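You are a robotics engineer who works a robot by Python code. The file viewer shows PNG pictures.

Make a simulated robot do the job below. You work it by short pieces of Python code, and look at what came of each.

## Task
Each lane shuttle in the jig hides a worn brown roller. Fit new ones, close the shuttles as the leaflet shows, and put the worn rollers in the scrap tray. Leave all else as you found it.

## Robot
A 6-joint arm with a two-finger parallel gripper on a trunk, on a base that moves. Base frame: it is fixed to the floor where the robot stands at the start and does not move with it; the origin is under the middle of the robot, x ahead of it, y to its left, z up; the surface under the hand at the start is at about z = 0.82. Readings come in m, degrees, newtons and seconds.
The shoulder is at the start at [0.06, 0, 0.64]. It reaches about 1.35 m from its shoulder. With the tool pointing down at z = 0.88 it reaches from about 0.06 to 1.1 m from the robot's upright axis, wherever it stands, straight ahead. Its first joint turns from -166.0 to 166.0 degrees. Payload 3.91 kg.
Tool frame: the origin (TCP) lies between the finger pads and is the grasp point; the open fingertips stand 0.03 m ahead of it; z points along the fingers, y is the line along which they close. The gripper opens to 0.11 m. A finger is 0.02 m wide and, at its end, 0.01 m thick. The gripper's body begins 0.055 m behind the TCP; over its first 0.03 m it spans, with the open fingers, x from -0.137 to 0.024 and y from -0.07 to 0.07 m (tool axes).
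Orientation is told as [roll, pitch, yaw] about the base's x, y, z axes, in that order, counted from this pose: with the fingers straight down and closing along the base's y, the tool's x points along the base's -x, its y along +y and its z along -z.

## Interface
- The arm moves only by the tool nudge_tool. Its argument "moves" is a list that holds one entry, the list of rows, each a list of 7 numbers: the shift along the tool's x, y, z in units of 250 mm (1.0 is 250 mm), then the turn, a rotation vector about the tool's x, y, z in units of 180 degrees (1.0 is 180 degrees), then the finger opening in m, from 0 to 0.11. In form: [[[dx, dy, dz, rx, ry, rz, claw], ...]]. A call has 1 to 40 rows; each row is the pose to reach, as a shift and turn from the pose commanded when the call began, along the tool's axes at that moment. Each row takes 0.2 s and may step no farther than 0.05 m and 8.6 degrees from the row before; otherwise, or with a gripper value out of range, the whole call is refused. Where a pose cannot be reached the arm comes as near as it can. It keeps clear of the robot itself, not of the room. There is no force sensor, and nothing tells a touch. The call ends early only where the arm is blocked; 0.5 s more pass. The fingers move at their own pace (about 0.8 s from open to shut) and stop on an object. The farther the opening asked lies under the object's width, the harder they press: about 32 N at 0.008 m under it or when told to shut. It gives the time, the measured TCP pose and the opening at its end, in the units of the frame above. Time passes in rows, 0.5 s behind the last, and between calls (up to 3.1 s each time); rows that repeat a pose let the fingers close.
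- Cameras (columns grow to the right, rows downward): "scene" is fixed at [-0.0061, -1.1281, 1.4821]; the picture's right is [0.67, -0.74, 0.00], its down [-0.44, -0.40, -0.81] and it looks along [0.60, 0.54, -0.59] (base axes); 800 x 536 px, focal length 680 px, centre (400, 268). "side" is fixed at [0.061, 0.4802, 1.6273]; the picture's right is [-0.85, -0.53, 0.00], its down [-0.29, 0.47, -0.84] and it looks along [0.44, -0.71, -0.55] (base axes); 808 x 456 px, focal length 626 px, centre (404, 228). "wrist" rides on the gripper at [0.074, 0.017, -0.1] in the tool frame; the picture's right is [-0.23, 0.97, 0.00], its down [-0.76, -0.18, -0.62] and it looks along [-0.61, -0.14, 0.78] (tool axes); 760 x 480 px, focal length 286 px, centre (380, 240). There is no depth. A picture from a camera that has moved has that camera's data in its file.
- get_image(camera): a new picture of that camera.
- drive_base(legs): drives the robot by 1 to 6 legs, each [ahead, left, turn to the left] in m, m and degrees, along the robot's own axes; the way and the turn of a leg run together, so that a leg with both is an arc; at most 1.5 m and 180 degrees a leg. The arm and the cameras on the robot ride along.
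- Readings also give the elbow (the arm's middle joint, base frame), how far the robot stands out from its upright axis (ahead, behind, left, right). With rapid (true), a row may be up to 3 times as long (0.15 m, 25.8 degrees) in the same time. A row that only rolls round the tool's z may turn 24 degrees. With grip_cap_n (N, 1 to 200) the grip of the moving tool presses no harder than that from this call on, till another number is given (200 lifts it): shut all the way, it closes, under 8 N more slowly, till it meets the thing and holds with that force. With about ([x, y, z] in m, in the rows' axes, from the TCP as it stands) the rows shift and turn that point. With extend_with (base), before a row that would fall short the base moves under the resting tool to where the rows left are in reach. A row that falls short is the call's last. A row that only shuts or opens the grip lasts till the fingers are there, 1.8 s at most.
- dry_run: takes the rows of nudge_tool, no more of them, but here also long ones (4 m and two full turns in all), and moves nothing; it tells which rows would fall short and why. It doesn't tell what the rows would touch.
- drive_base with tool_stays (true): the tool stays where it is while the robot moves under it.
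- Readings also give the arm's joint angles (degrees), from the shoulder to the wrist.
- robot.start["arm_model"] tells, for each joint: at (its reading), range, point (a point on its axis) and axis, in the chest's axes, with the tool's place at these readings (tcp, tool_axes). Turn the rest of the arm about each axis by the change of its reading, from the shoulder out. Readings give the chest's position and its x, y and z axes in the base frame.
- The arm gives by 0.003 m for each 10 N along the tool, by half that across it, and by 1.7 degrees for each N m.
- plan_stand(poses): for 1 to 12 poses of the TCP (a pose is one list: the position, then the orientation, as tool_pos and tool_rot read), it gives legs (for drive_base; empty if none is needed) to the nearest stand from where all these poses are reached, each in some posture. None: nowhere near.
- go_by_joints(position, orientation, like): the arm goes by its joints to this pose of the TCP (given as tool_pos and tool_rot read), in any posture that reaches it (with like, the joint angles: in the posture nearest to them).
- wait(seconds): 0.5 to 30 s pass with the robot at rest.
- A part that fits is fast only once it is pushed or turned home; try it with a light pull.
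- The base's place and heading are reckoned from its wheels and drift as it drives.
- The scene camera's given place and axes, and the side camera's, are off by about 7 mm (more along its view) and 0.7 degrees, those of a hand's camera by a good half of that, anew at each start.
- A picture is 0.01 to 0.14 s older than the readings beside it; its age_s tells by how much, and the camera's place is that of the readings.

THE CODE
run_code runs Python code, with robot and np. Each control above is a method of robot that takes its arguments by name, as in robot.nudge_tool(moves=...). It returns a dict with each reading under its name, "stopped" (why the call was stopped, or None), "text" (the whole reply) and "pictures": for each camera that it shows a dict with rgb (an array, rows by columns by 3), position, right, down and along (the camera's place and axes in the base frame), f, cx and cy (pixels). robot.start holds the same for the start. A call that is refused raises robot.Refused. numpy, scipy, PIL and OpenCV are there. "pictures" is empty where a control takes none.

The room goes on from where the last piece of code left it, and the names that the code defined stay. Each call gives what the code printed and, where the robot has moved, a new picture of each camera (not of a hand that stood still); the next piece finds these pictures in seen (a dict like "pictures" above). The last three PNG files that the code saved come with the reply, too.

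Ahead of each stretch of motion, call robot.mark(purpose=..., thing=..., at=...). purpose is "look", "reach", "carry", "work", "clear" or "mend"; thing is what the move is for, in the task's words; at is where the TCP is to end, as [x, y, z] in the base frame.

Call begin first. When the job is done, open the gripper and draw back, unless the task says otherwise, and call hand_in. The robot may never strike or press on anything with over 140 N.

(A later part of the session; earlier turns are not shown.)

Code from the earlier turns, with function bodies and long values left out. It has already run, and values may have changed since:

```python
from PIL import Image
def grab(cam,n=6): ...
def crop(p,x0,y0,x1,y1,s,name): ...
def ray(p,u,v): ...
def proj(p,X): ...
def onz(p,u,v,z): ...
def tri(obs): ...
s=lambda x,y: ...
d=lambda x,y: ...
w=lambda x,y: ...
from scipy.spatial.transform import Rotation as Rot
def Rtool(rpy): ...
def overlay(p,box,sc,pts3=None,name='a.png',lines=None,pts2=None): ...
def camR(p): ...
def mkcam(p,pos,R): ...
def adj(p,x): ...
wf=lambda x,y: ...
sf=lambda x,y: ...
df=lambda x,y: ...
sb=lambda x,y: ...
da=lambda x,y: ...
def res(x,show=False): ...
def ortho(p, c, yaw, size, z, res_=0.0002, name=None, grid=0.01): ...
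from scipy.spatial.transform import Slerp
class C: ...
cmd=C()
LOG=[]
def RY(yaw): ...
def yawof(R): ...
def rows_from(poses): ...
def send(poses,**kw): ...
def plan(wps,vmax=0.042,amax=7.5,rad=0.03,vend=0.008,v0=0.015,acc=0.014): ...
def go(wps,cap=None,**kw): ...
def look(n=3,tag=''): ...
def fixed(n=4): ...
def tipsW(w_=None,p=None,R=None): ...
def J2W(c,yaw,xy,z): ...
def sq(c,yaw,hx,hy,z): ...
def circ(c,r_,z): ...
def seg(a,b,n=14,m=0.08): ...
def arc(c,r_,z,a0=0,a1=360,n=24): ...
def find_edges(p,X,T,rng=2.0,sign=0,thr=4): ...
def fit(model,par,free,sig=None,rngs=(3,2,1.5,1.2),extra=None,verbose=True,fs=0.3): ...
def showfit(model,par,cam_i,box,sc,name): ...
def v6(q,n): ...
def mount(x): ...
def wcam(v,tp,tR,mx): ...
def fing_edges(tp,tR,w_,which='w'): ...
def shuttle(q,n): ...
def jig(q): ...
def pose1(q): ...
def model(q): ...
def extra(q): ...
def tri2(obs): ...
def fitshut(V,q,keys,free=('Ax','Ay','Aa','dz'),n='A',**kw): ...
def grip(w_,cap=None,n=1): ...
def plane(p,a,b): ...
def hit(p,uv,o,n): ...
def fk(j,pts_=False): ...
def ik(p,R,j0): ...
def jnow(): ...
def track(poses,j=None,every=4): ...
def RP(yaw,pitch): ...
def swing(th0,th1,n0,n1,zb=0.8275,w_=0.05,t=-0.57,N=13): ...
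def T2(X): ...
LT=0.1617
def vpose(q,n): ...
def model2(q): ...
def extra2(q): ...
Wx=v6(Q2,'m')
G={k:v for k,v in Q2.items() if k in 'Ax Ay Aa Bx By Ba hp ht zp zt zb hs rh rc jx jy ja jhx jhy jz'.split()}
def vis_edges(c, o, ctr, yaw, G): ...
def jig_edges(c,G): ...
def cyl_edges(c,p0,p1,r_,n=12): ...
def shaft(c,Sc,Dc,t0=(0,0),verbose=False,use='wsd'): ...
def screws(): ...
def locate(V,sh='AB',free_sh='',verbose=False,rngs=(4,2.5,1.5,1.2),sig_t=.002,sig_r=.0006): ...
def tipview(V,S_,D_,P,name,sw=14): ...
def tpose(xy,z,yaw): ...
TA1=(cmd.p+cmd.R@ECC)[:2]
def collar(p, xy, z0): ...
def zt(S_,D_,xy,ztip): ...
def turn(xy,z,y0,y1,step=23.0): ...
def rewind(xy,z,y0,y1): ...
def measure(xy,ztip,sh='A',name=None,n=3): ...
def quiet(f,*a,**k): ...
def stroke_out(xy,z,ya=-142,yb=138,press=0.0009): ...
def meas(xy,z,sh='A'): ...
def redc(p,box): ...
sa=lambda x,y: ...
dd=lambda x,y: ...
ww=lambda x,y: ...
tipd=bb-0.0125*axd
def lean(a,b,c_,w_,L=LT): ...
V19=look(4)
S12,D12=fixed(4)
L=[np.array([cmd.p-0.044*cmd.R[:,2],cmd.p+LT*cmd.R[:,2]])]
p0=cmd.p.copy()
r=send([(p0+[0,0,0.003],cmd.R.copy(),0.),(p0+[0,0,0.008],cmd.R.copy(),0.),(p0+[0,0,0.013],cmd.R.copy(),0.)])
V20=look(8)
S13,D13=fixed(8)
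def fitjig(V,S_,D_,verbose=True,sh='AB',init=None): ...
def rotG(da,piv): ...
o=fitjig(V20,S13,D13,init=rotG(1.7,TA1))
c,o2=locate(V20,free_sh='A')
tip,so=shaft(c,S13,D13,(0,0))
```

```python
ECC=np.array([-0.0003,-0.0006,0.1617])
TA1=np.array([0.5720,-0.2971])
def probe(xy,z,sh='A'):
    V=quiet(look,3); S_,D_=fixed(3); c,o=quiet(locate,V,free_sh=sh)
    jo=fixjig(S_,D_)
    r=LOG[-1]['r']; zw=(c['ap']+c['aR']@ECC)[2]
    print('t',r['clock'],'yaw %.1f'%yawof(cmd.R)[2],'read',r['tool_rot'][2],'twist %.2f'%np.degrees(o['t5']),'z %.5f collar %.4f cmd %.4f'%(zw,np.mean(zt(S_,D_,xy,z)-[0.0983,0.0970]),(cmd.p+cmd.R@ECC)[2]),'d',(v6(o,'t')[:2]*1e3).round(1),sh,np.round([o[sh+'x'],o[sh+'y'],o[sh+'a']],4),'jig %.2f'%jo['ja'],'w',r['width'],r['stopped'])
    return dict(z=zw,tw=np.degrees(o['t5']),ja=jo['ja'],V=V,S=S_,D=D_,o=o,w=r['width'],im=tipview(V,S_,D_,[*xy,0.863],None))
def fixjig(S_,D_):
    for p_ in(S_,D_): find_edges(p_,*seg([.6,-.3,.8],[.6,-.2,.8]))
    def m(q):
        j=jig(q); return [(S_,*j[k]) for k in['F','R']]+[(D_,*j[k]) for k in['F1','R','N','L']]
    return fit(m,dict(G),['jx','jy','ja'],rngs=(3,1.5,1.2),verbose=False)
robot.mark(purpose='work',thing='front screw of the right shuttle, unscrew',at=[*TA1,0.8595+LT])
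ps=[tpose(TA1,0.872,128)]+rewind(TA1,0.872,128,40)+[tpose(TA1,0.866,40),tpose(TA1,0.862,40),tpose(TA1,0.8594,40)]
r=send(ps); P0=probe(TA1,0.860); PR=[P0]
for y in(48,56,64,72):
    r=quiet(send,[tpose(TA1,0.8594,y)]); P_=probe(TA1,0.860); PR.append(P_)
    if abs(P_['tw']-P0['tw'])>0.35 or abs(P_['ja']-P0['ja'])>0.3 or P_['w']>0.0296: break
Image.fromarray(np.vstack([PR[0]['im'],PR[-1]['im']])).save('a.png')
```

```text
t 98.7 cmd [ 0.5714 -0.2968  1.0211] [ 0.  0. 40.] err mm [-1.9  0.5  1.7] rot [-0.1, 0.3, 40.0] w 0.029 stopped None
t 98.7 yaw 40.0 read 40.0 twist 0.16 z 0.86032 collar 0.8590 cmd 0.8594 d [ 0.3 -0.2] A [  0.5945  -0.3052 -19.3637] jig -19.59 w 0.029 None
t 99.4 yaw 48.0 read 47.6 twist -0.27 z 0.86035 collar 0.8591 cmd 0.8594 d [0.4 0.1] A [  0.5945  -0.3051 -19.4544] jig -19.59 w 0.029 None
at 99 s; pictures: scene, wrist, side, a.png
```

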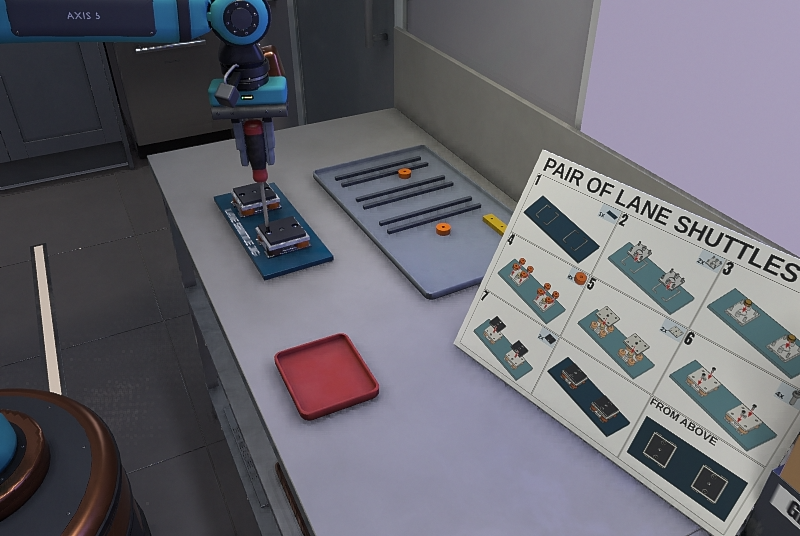

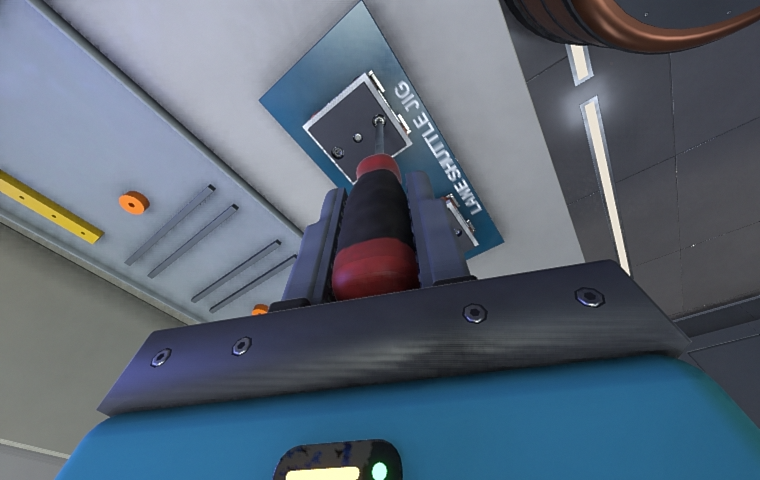

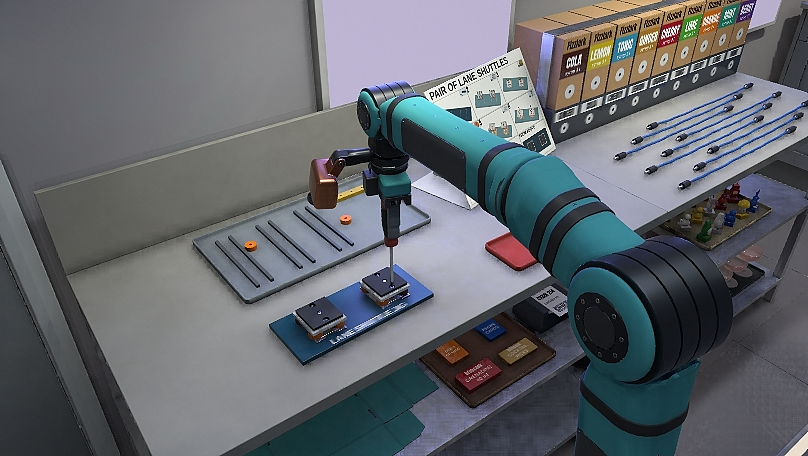

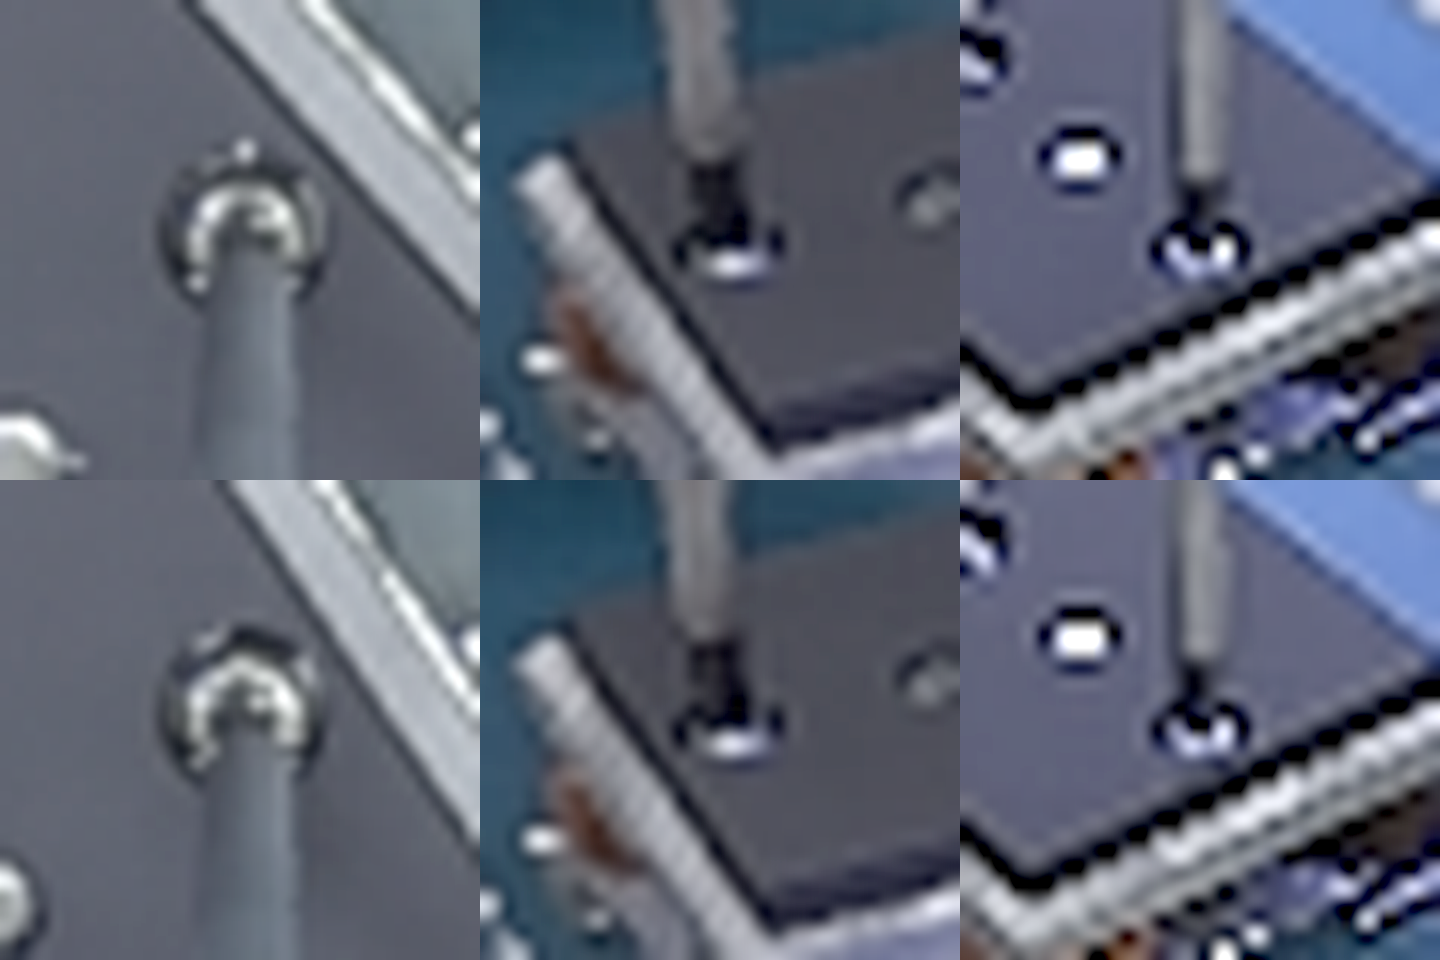

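```python
P0=PR[-1]
for y in(56,64,74,86,100,116,134):
    y0=yawof(cmd.R)[2]
    r=quiet(send,[tpose(TA1,0.8594,y)]); P_=probe(TA1,0.860); PR.append(P_)
    if P_['tw']-P0['tw']<-0.3 or abs(P_['ja']-P0['ja'])>0.3 or P_['w']>0.0296: break
Image.fromarray(np.vstack([PR[0]['im'],PR[-1]['im']])).save('a.png')
```

```text
t 100.1 yaw 56.0 read 55.0 twist -0.15 z 0.86133 collar 0.8591 cmd 0.8594 d [-0.6 -0.9] A [  0.594   -0.3053 -17.9698] jig -19.59 w 0.029 None
t 100.9 yaw 64.0 read 62.4 twist -0.82 z 0.86160 collar 0.8592 cmd 0.8594 d [-0.4 -0.9] A [  0.5939  -0.3052 -17.8565] jig -19.60 w 0.029 None
at 101 s; pictures: scene, wrist, side, a.png
```

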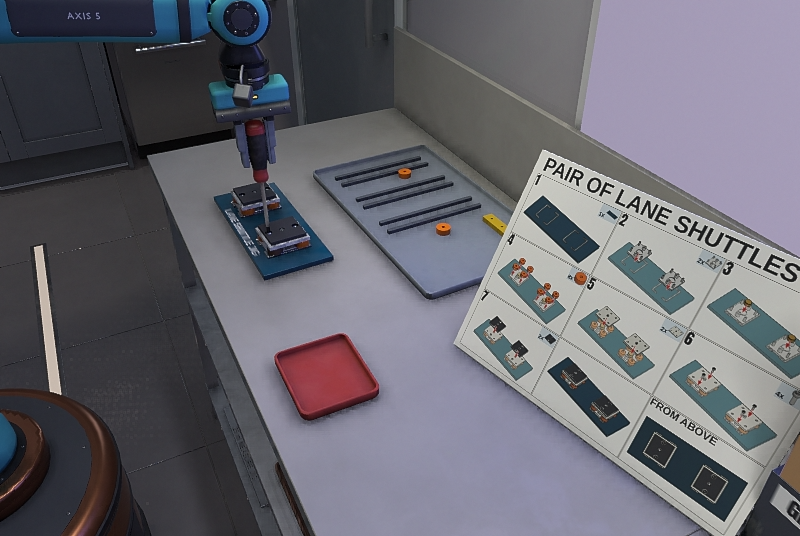

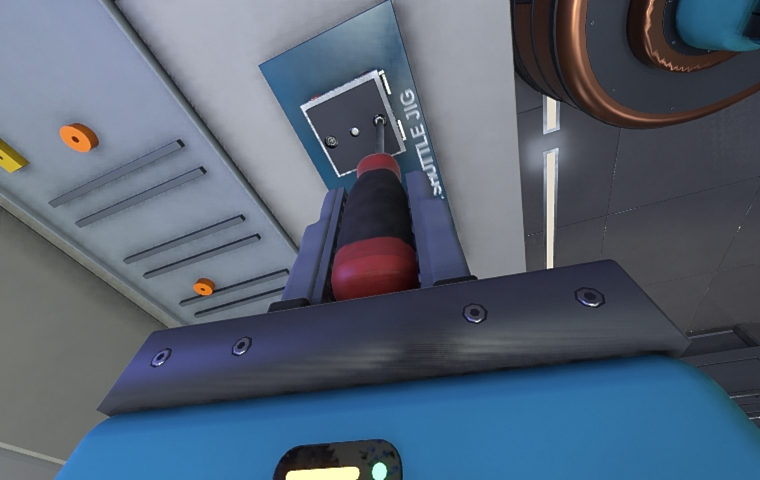

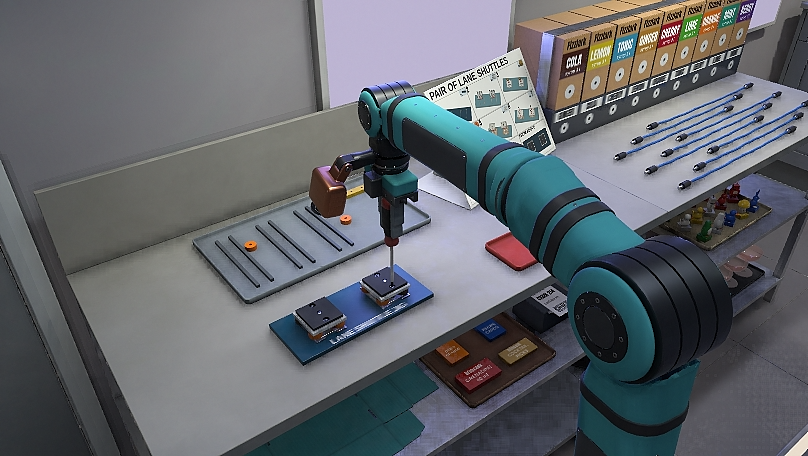

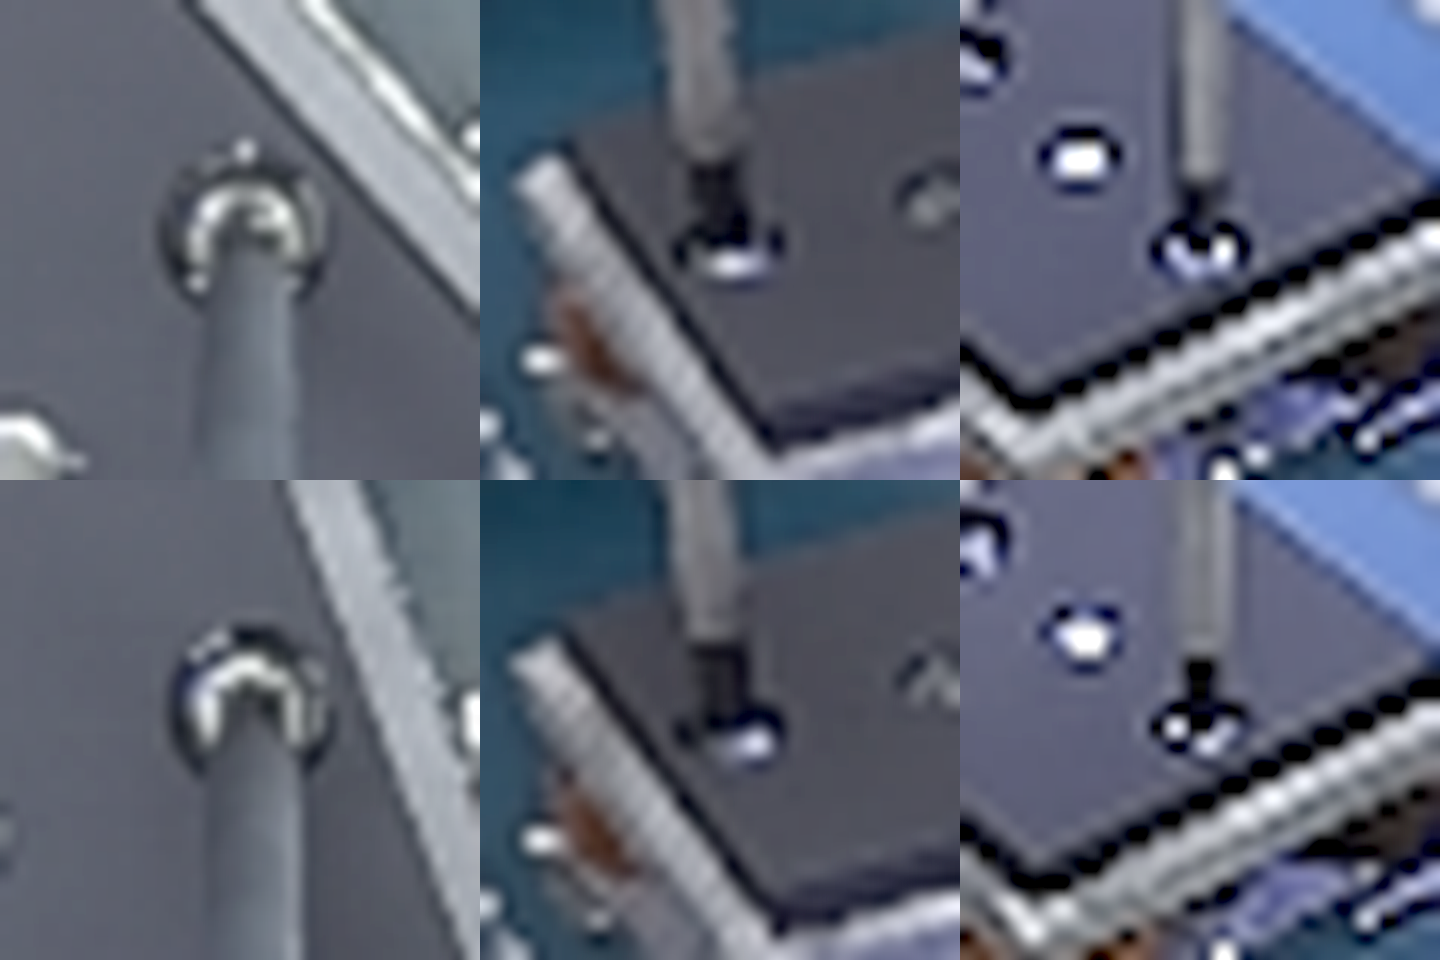

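```python
r=quiet(send,[tpose(TA1,0.8594,57),tpose(TA1,0.8606,57),tpose(TA1,0.8617,57)]); P1=probe(TA1,0.861)
Image.fromarray(P1['im']).save('a.png')
```

```text
t 101.7 yaw 57.0 read 57.0 twist 0.66 z 0.86127 collar 0.8593 cmd 0.8617 d [-0.1 -1. ] A [  0.594   -0.3054 -18.1352] jig -19.60 w 0.0291 None
at 102 s; pictures: scene, wrist, side, a.png
```

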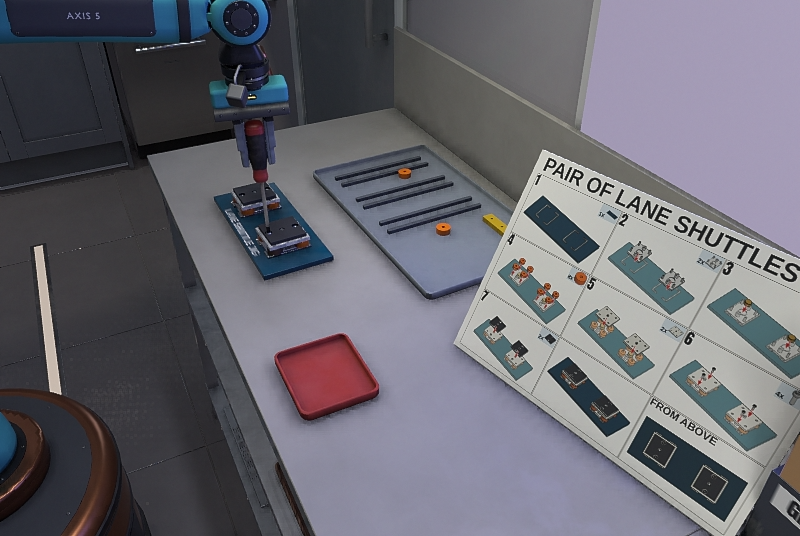

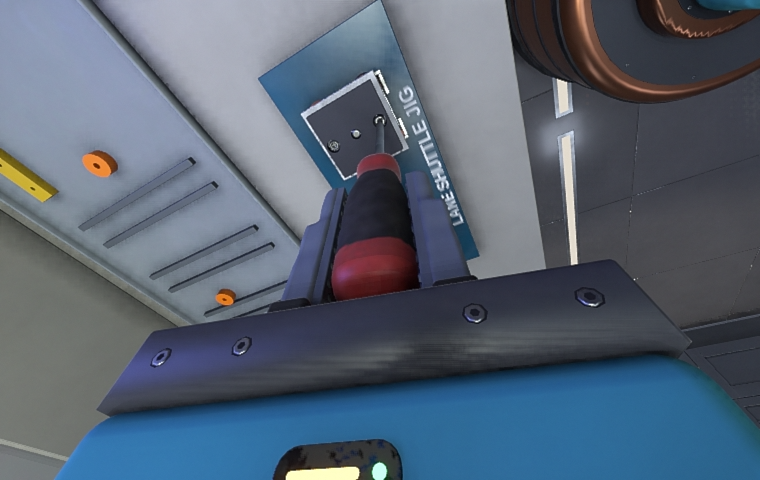

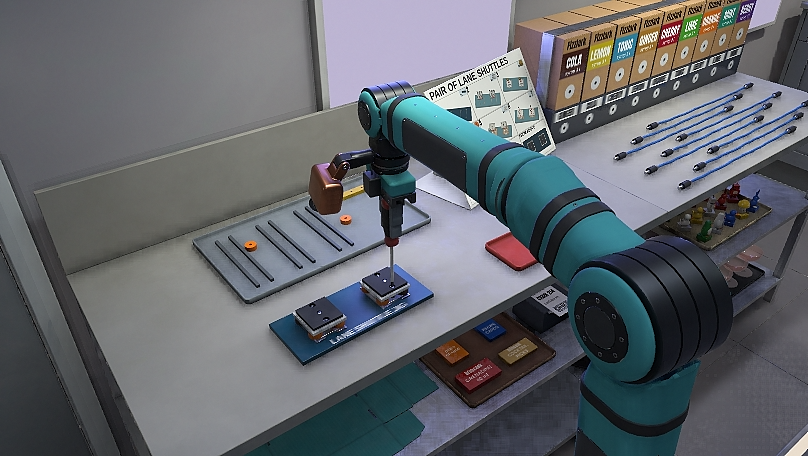

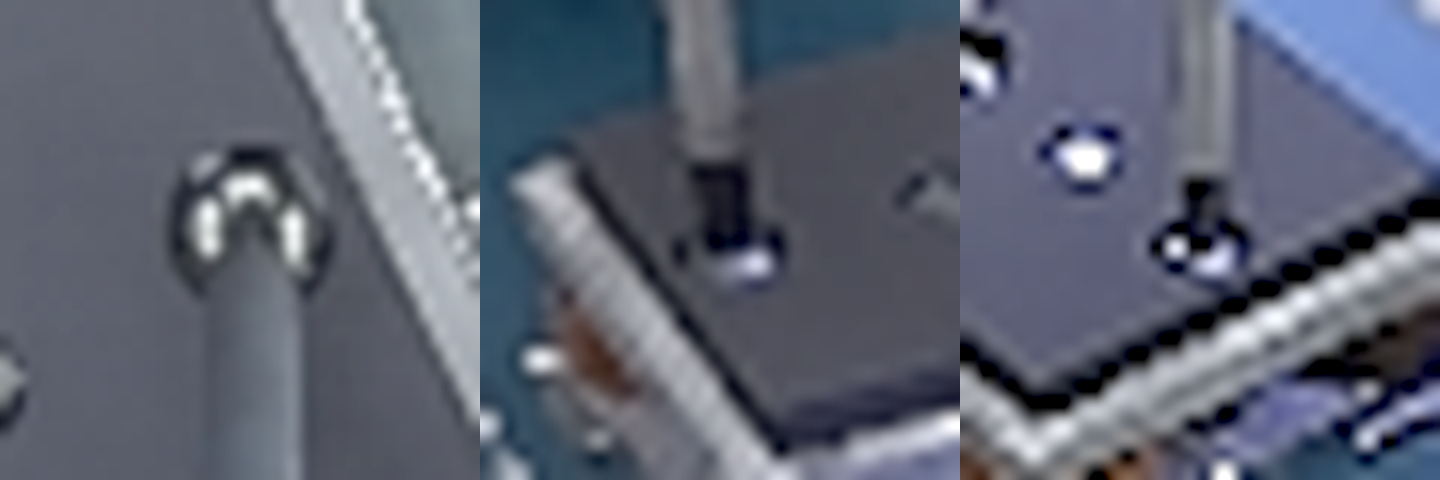

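```python
for y in(64,71,80,92):
    r=quiet(send,[tpose(TA1,0.8617,y)]); P_=probe(TA1,0.861); PR.append(P_)
    if r['tool_rot'][2]-y<-0.75 or abs(P_['ja']-P0['ja'])>0.3 or P_['w']>0.0296: break
Image.fromarray(P_['im']).save('a.png')
Image.fromarray(np.hstack([np.array(crop(p['V'],300,140,460,310,4.5,'b.png')) for p in(PR[0],P_)])).save('b.png')
```

```text
t 102.4 yaw 64.0 read 62.6 twist -0.89 z 0.86152 collar 0.8593 cmd 0.8617 d [ 0.  -0.9] A [  0.5941  -0.3054 -18.1343] jig -19.59 w 0.0291 None
at 102 s; pictures: scene, wrist, side, a.png, b.png
```

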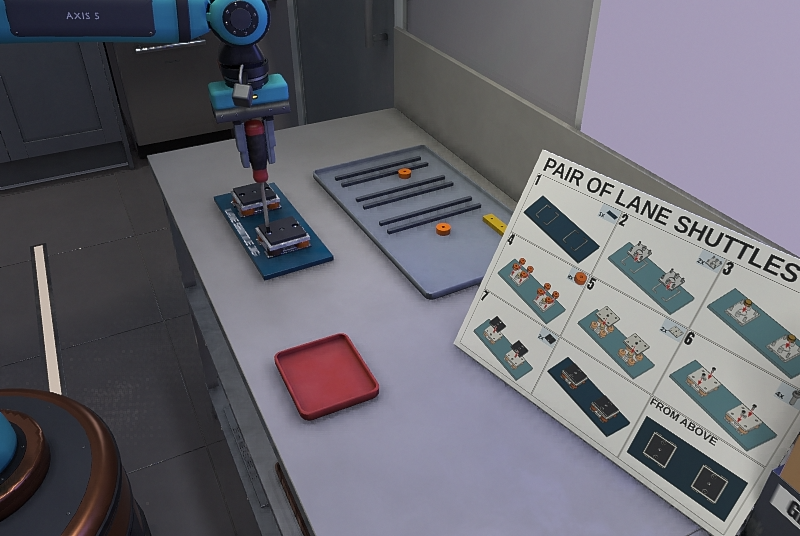

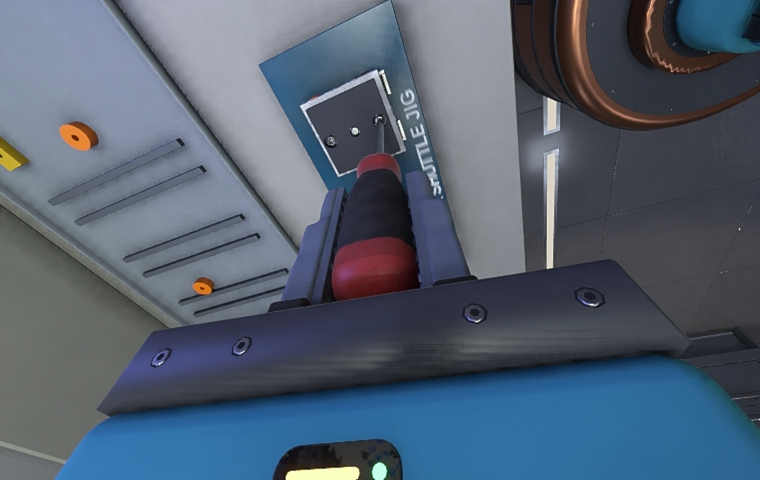

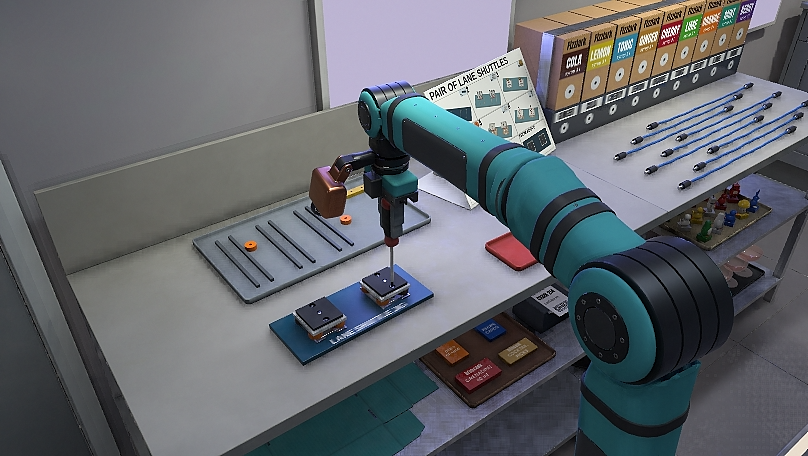

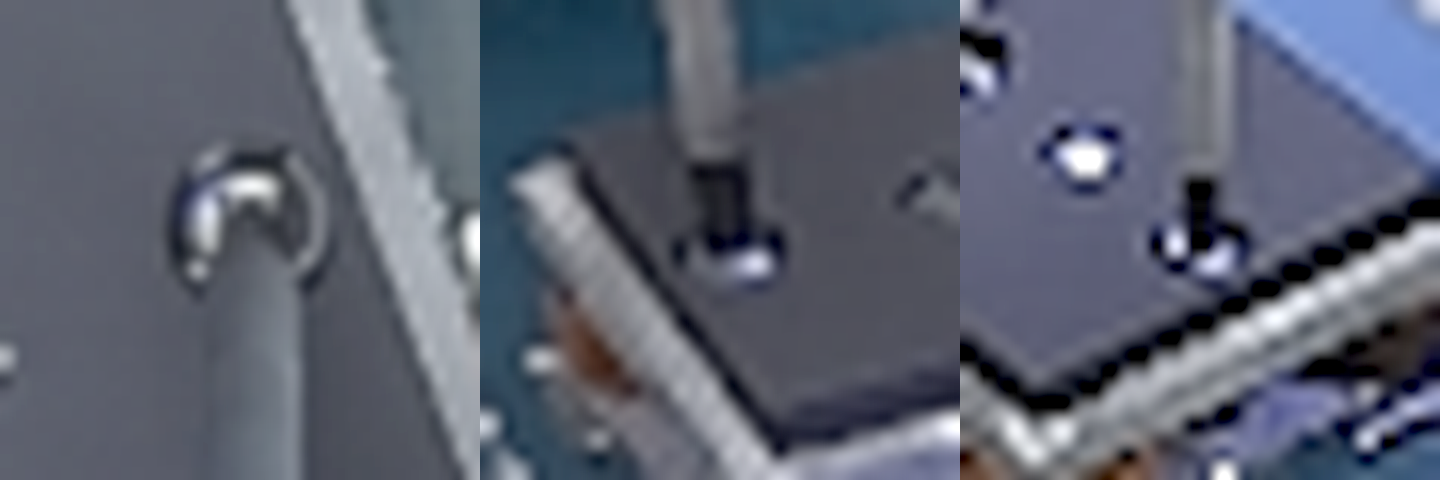

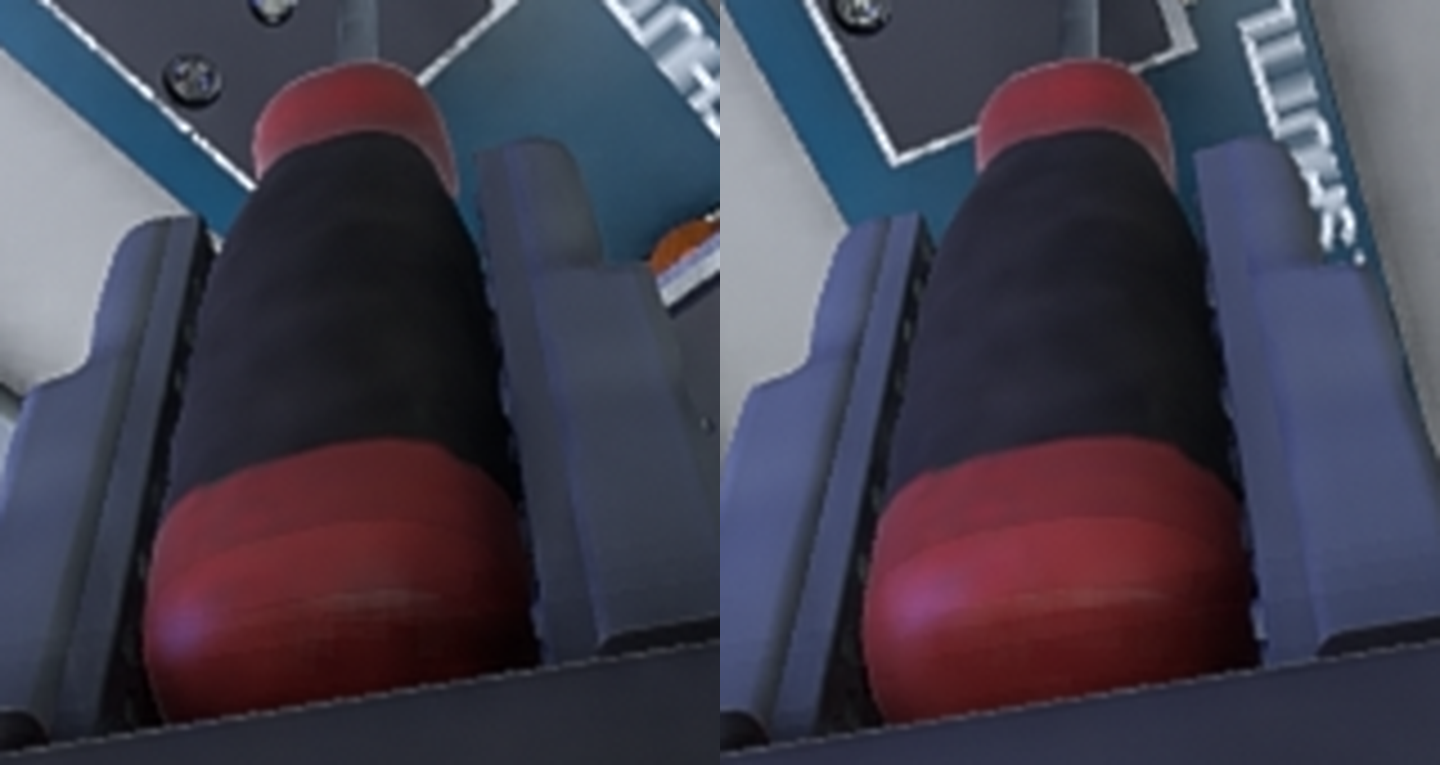

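```python
r=quiet(send,[tpose(TA1,0.8627,63),tpose(TA1,0.8637,63)]); P2=probe(TA1,0.862)
Image.fromarray(np.vstack([P_['im'],P2['im']])).save('a.png')
Image.fromarray(np.hstack([np.array(crop(p['S'],248,205,318,265,11,'b.png')) for p in(P_,P2)])).save('b.png')
```

```text
t 103.0 yaw 63.0 read 61.9 twist -1.30 z 0.86044 collar 0.8597 cmd 0.8637 d [ 0.5 -0.4] A [  0.5942  -0.3055 -18.8314] jig -19.60 w 0.0291 None
at 103 s; pictures: scene, wrist, side, a.png, b.png
```

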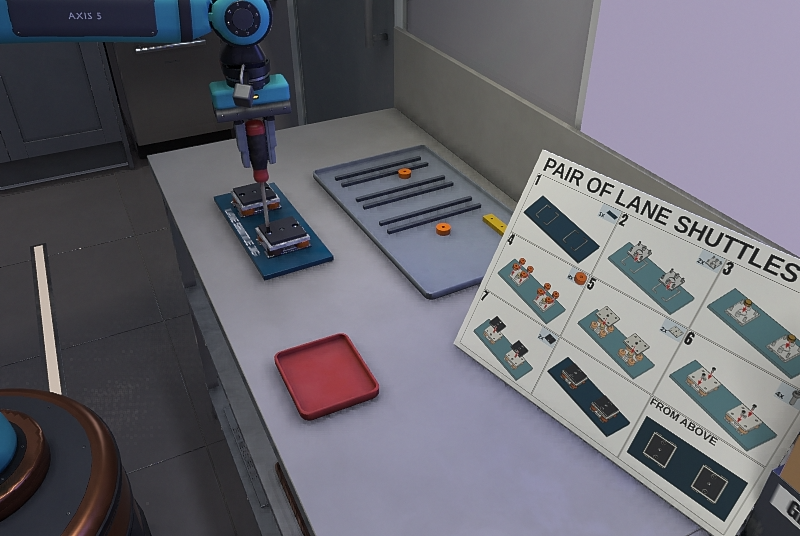

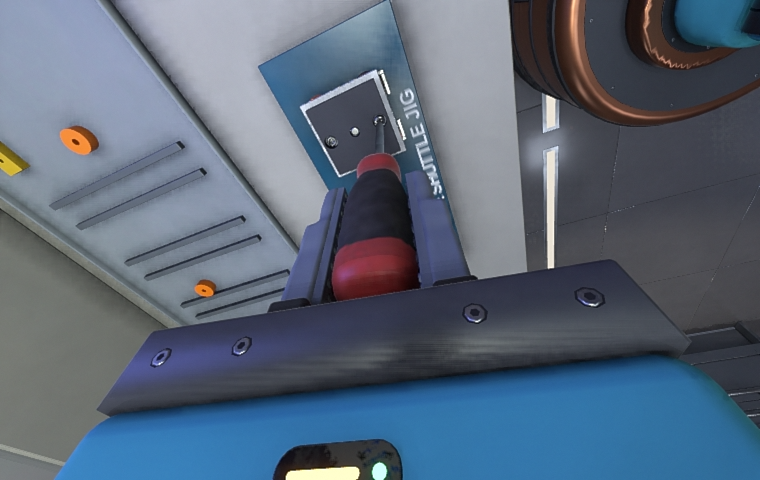

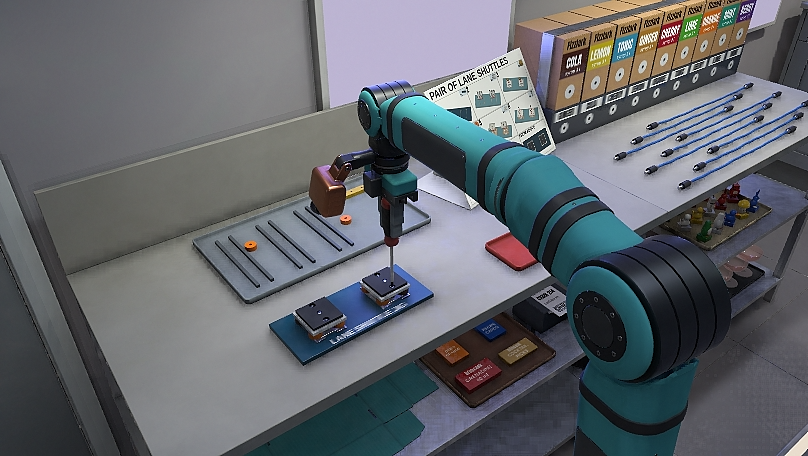

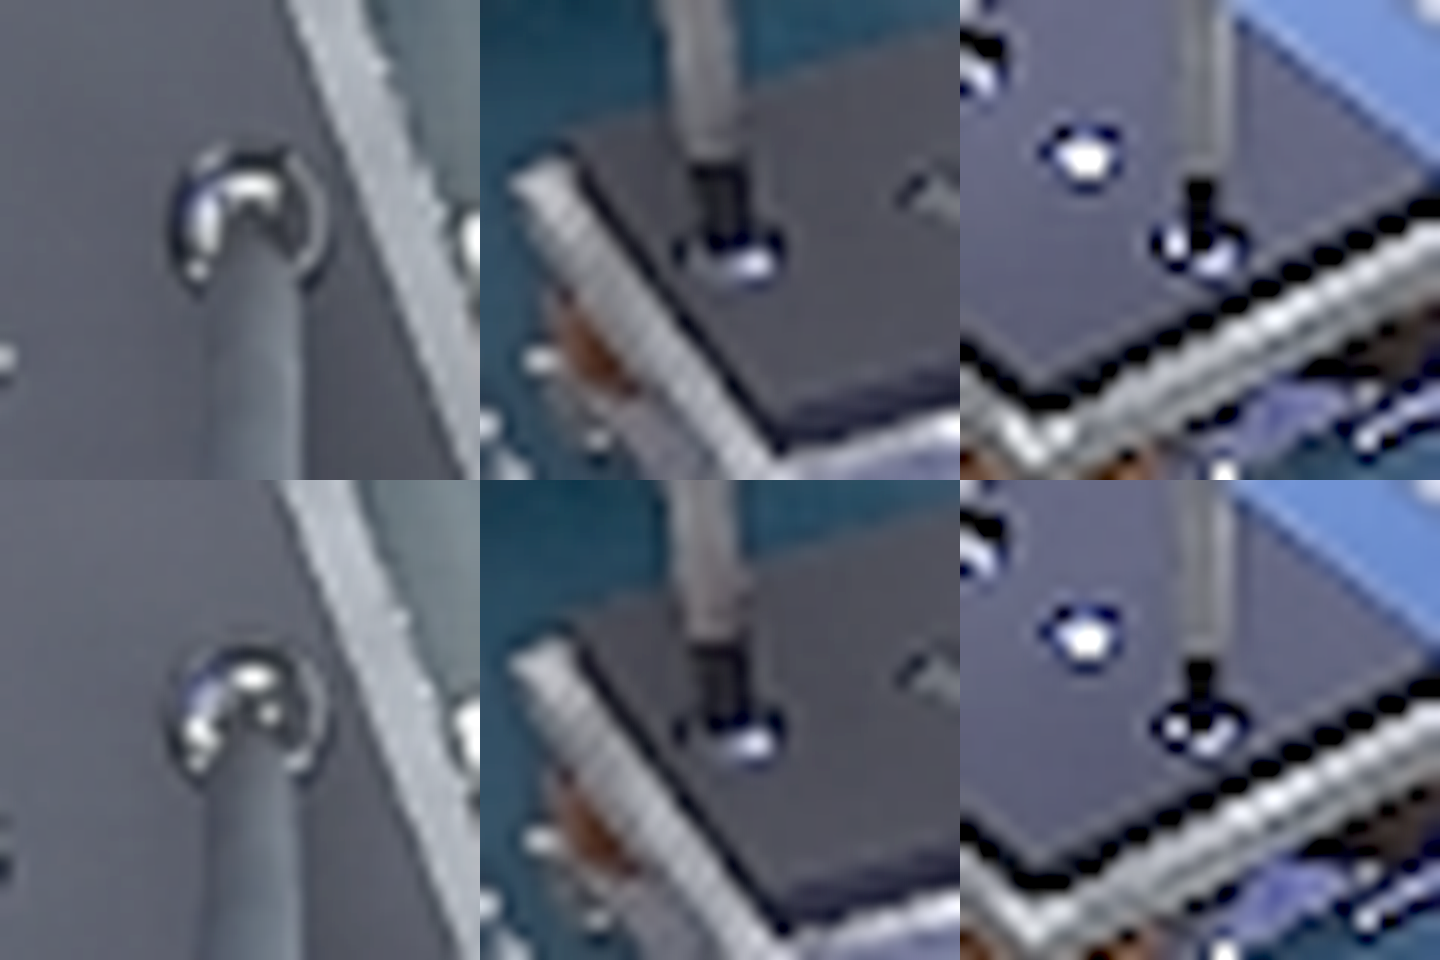

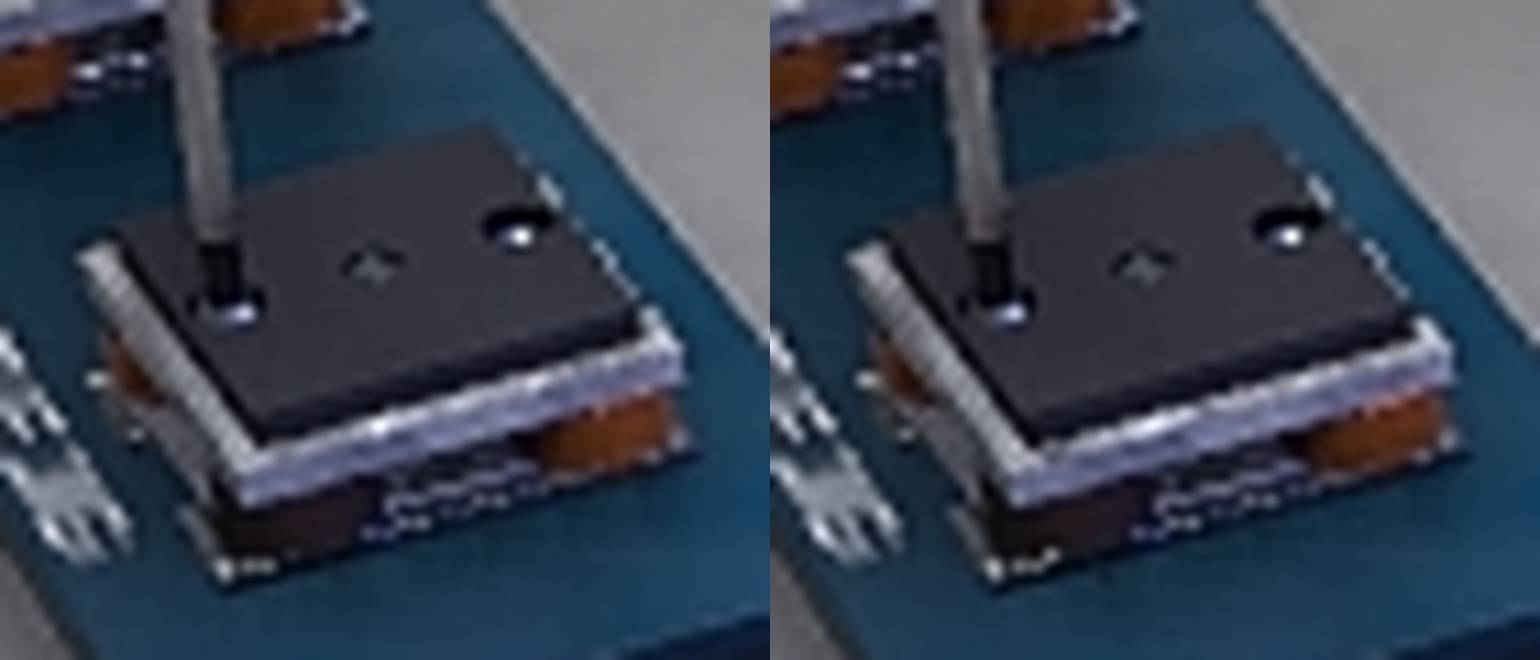

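```python
def twist(r): return (r['tool_rot'][2]-yawof(cmd.R)[2]+180)%360-180
r=quiet(send,[tpose(TA1,0.8610,58),tpose(TA1,0.8594,52),tpose(TA1,0.8594,38)]); P_=probe(TA1,0.860)
ok=twist(r)<0.6
for y in(24,10):
    if not ok: break
    r=quiet(send,[tpose(TA1,0.8594,y)]); P_=probe(TA1,0.860); ok=twist(r)<0.6
if ok:
    r=quiet(send,turn(TA1,0.8591,10,-132)); P_=probe(TA1,0.860)
Image.fromarray(P_['im']).save('a.png')
```

```text
t 104.4 yaw 38.0 read 37.9 twist 0.24 z 0.86149 collar 0.8597 cmd 0.8594 d [ 0.6 -0.7] A [  0.5944  -0.3055 -18.9475] jig -19.60 w 0.0291 None
t 105.2 yaw 24.0 read 24.0 twist 0.29 z 0.86125 collar 0.8596 cmd 0.8594 d [ 0.4 -1.2] A [  0.5945  -0.3056 -19.0598] jig -19.59 w 0.0291 None
t 106.0 yaw 10.0 read 10.3 twist 0.30 z 0.86103 collar 0.8594 cmd 0.8594 d [-0.6 -0.8] A [  0.5942  -0.3054 -19.0709] jig -19.59 w 0.0291 None
t 108.1 yaw -132.0 read -132.0 twist -0.16 z 0.85934 collar 0.8590 cmd 0.8591 d [-0.7 -0.4] A [  0.5942  -0.3052 -19.4531] jig -19.59 w 0.0291 None
at 108 s; pictures: scene, wrist, side, a.png
```

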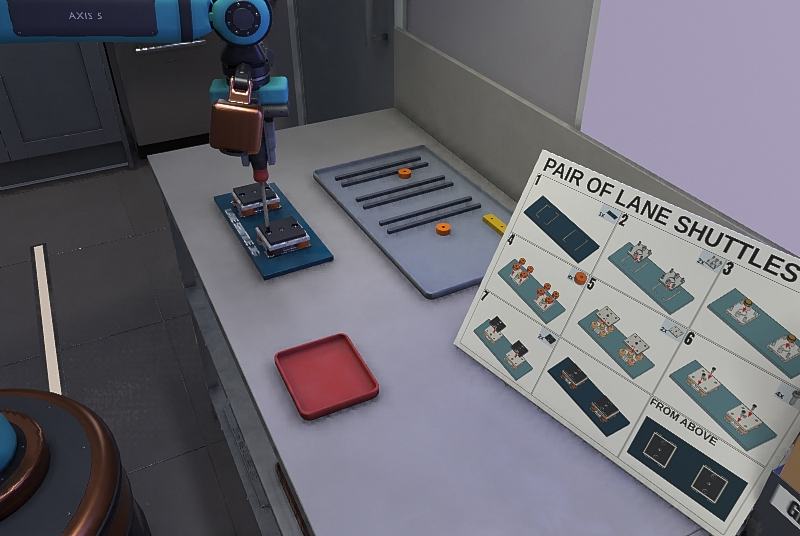

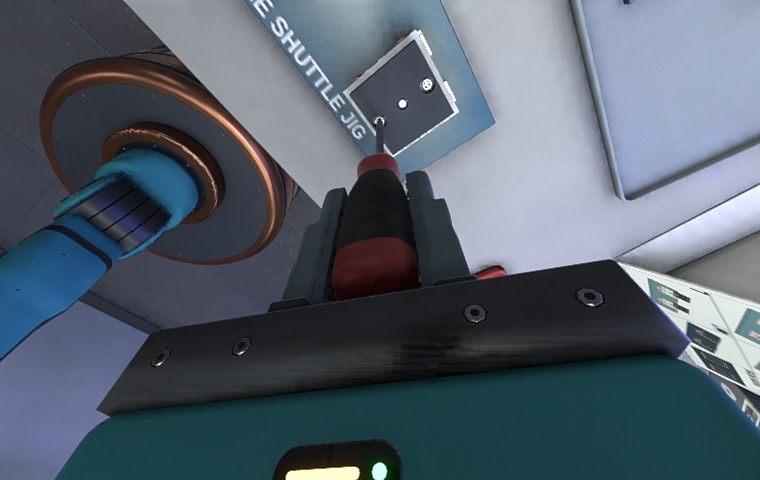

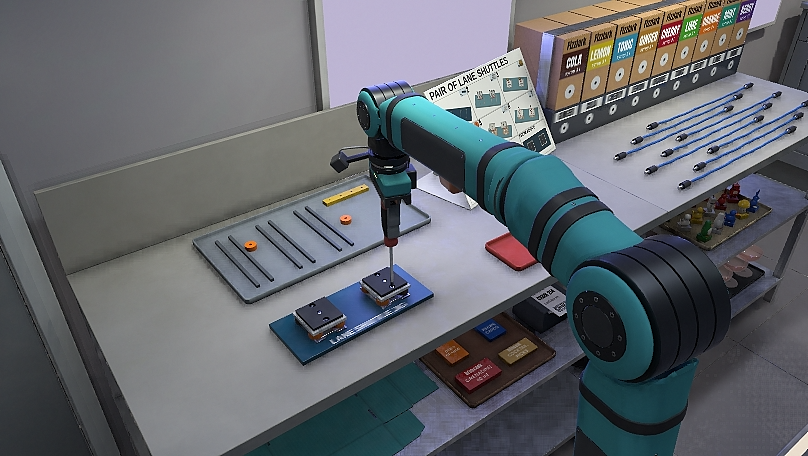

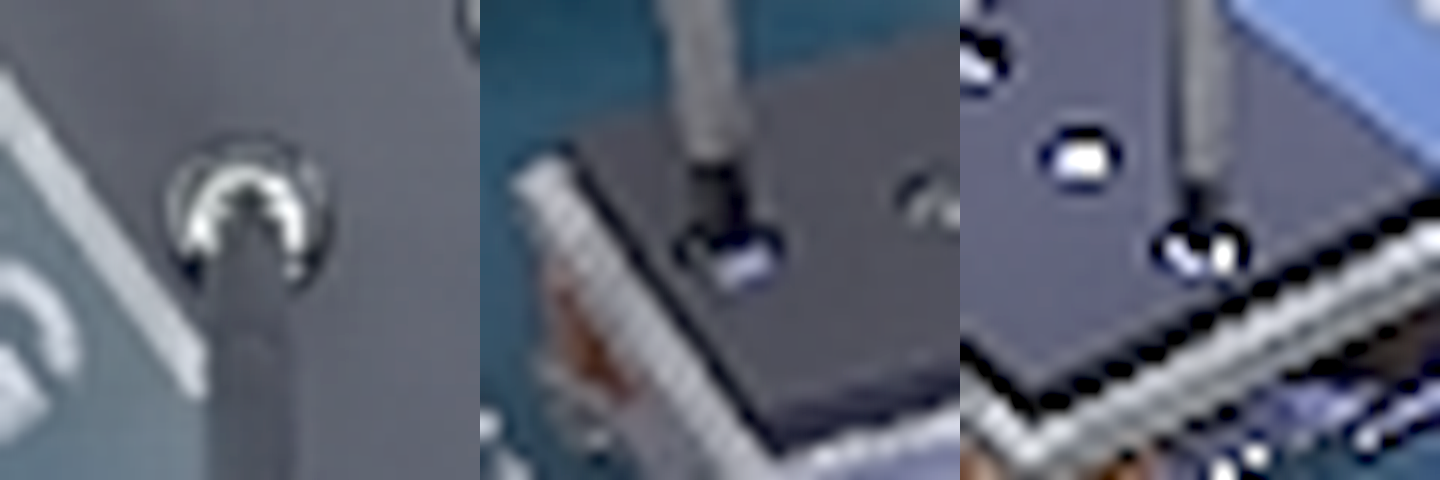

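```python
r=quiet(send,turn(TA1,0.8594,-132,40)); P_=probe(TA1,0.860)
for y in(52,62,72,84,98,114,132):
    if twist(r)<-0.75: break
    r=quiet(send,[tpose(TA1,0.8594,y)]); P_=probe(TA1,0.860)
Image.fromarray(P_['im']).save('a.png')
```

```text
t 110.4 yaw 40.0 read 39.8 twist -0.08 z 0.86069 collar 0.8589 cmd 0.8594 d [ 0.3 -0.3] A [  0.5943  -0.3051 -19.1704] jig -19.60 w 0.0291 None
t 111.1 yaw 52.0 read 51.9 twist -0.46 z 0.86075 collar 0.8591 cmd 0.8594 d [0.2 0.9] A [  0.5943  -0.3046 -19.4859] jig -19.59 w 0.0291 None
t 111.9 yaw 62.0 read 62.0 twist -0.35 z 0.86053 collar 0.8590 cmd 0.8594 d [0.1 1. ] A [  0.5942  -0.3047 -19.5341] jig -19.59 w 0.0291 None
t 112.7 yaw 72.0 read 71.8 twist -0.40 z 0.85870 collar 0.8589 cmd 0.8594 d [ 0.4 -0.3] A [  0.594   -0.3061 -19.5652] jig -19.60 w 0.0291 None
t 113.4 yaw 84.0 read 83.7 twist -0.11 z 0.85986 collar 0.8589 cmd 0.8594 d [-0.  -0.1] A [  0.5942  -0.3054 -19.2796] jig -19.59 w 0.0291 None
t 114.1 yaw 98.0 read 97.9 twist -0.17 z 0.85972 collar 0.8589 cmd 0.8594 d [-0.5 -0.2] A [  0.5939  -0.3058 -19.2826] jig -19.60 w 0.0291 None
t 114.8 yaw 114.0 read 113.7 twist -0.35 z 0.86019 collar 0.8591 cmd 0.8594 d [-0.7 -1. ] A [  0.5938  -0.3056 -19.2748] jig -19.59 w 0.0291 None
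t 115.5 yaw 132.0 read 131.8 twist -0.26 z 0.85991 collar 0.8589 cmd 0.8594 d [-0.6 -0.2] A [  0.5941  -0.3055 -19.14  ] jig -19.60 w 0.0291 None
at 116 s; pictures: scene, wrist, side, a.png
```

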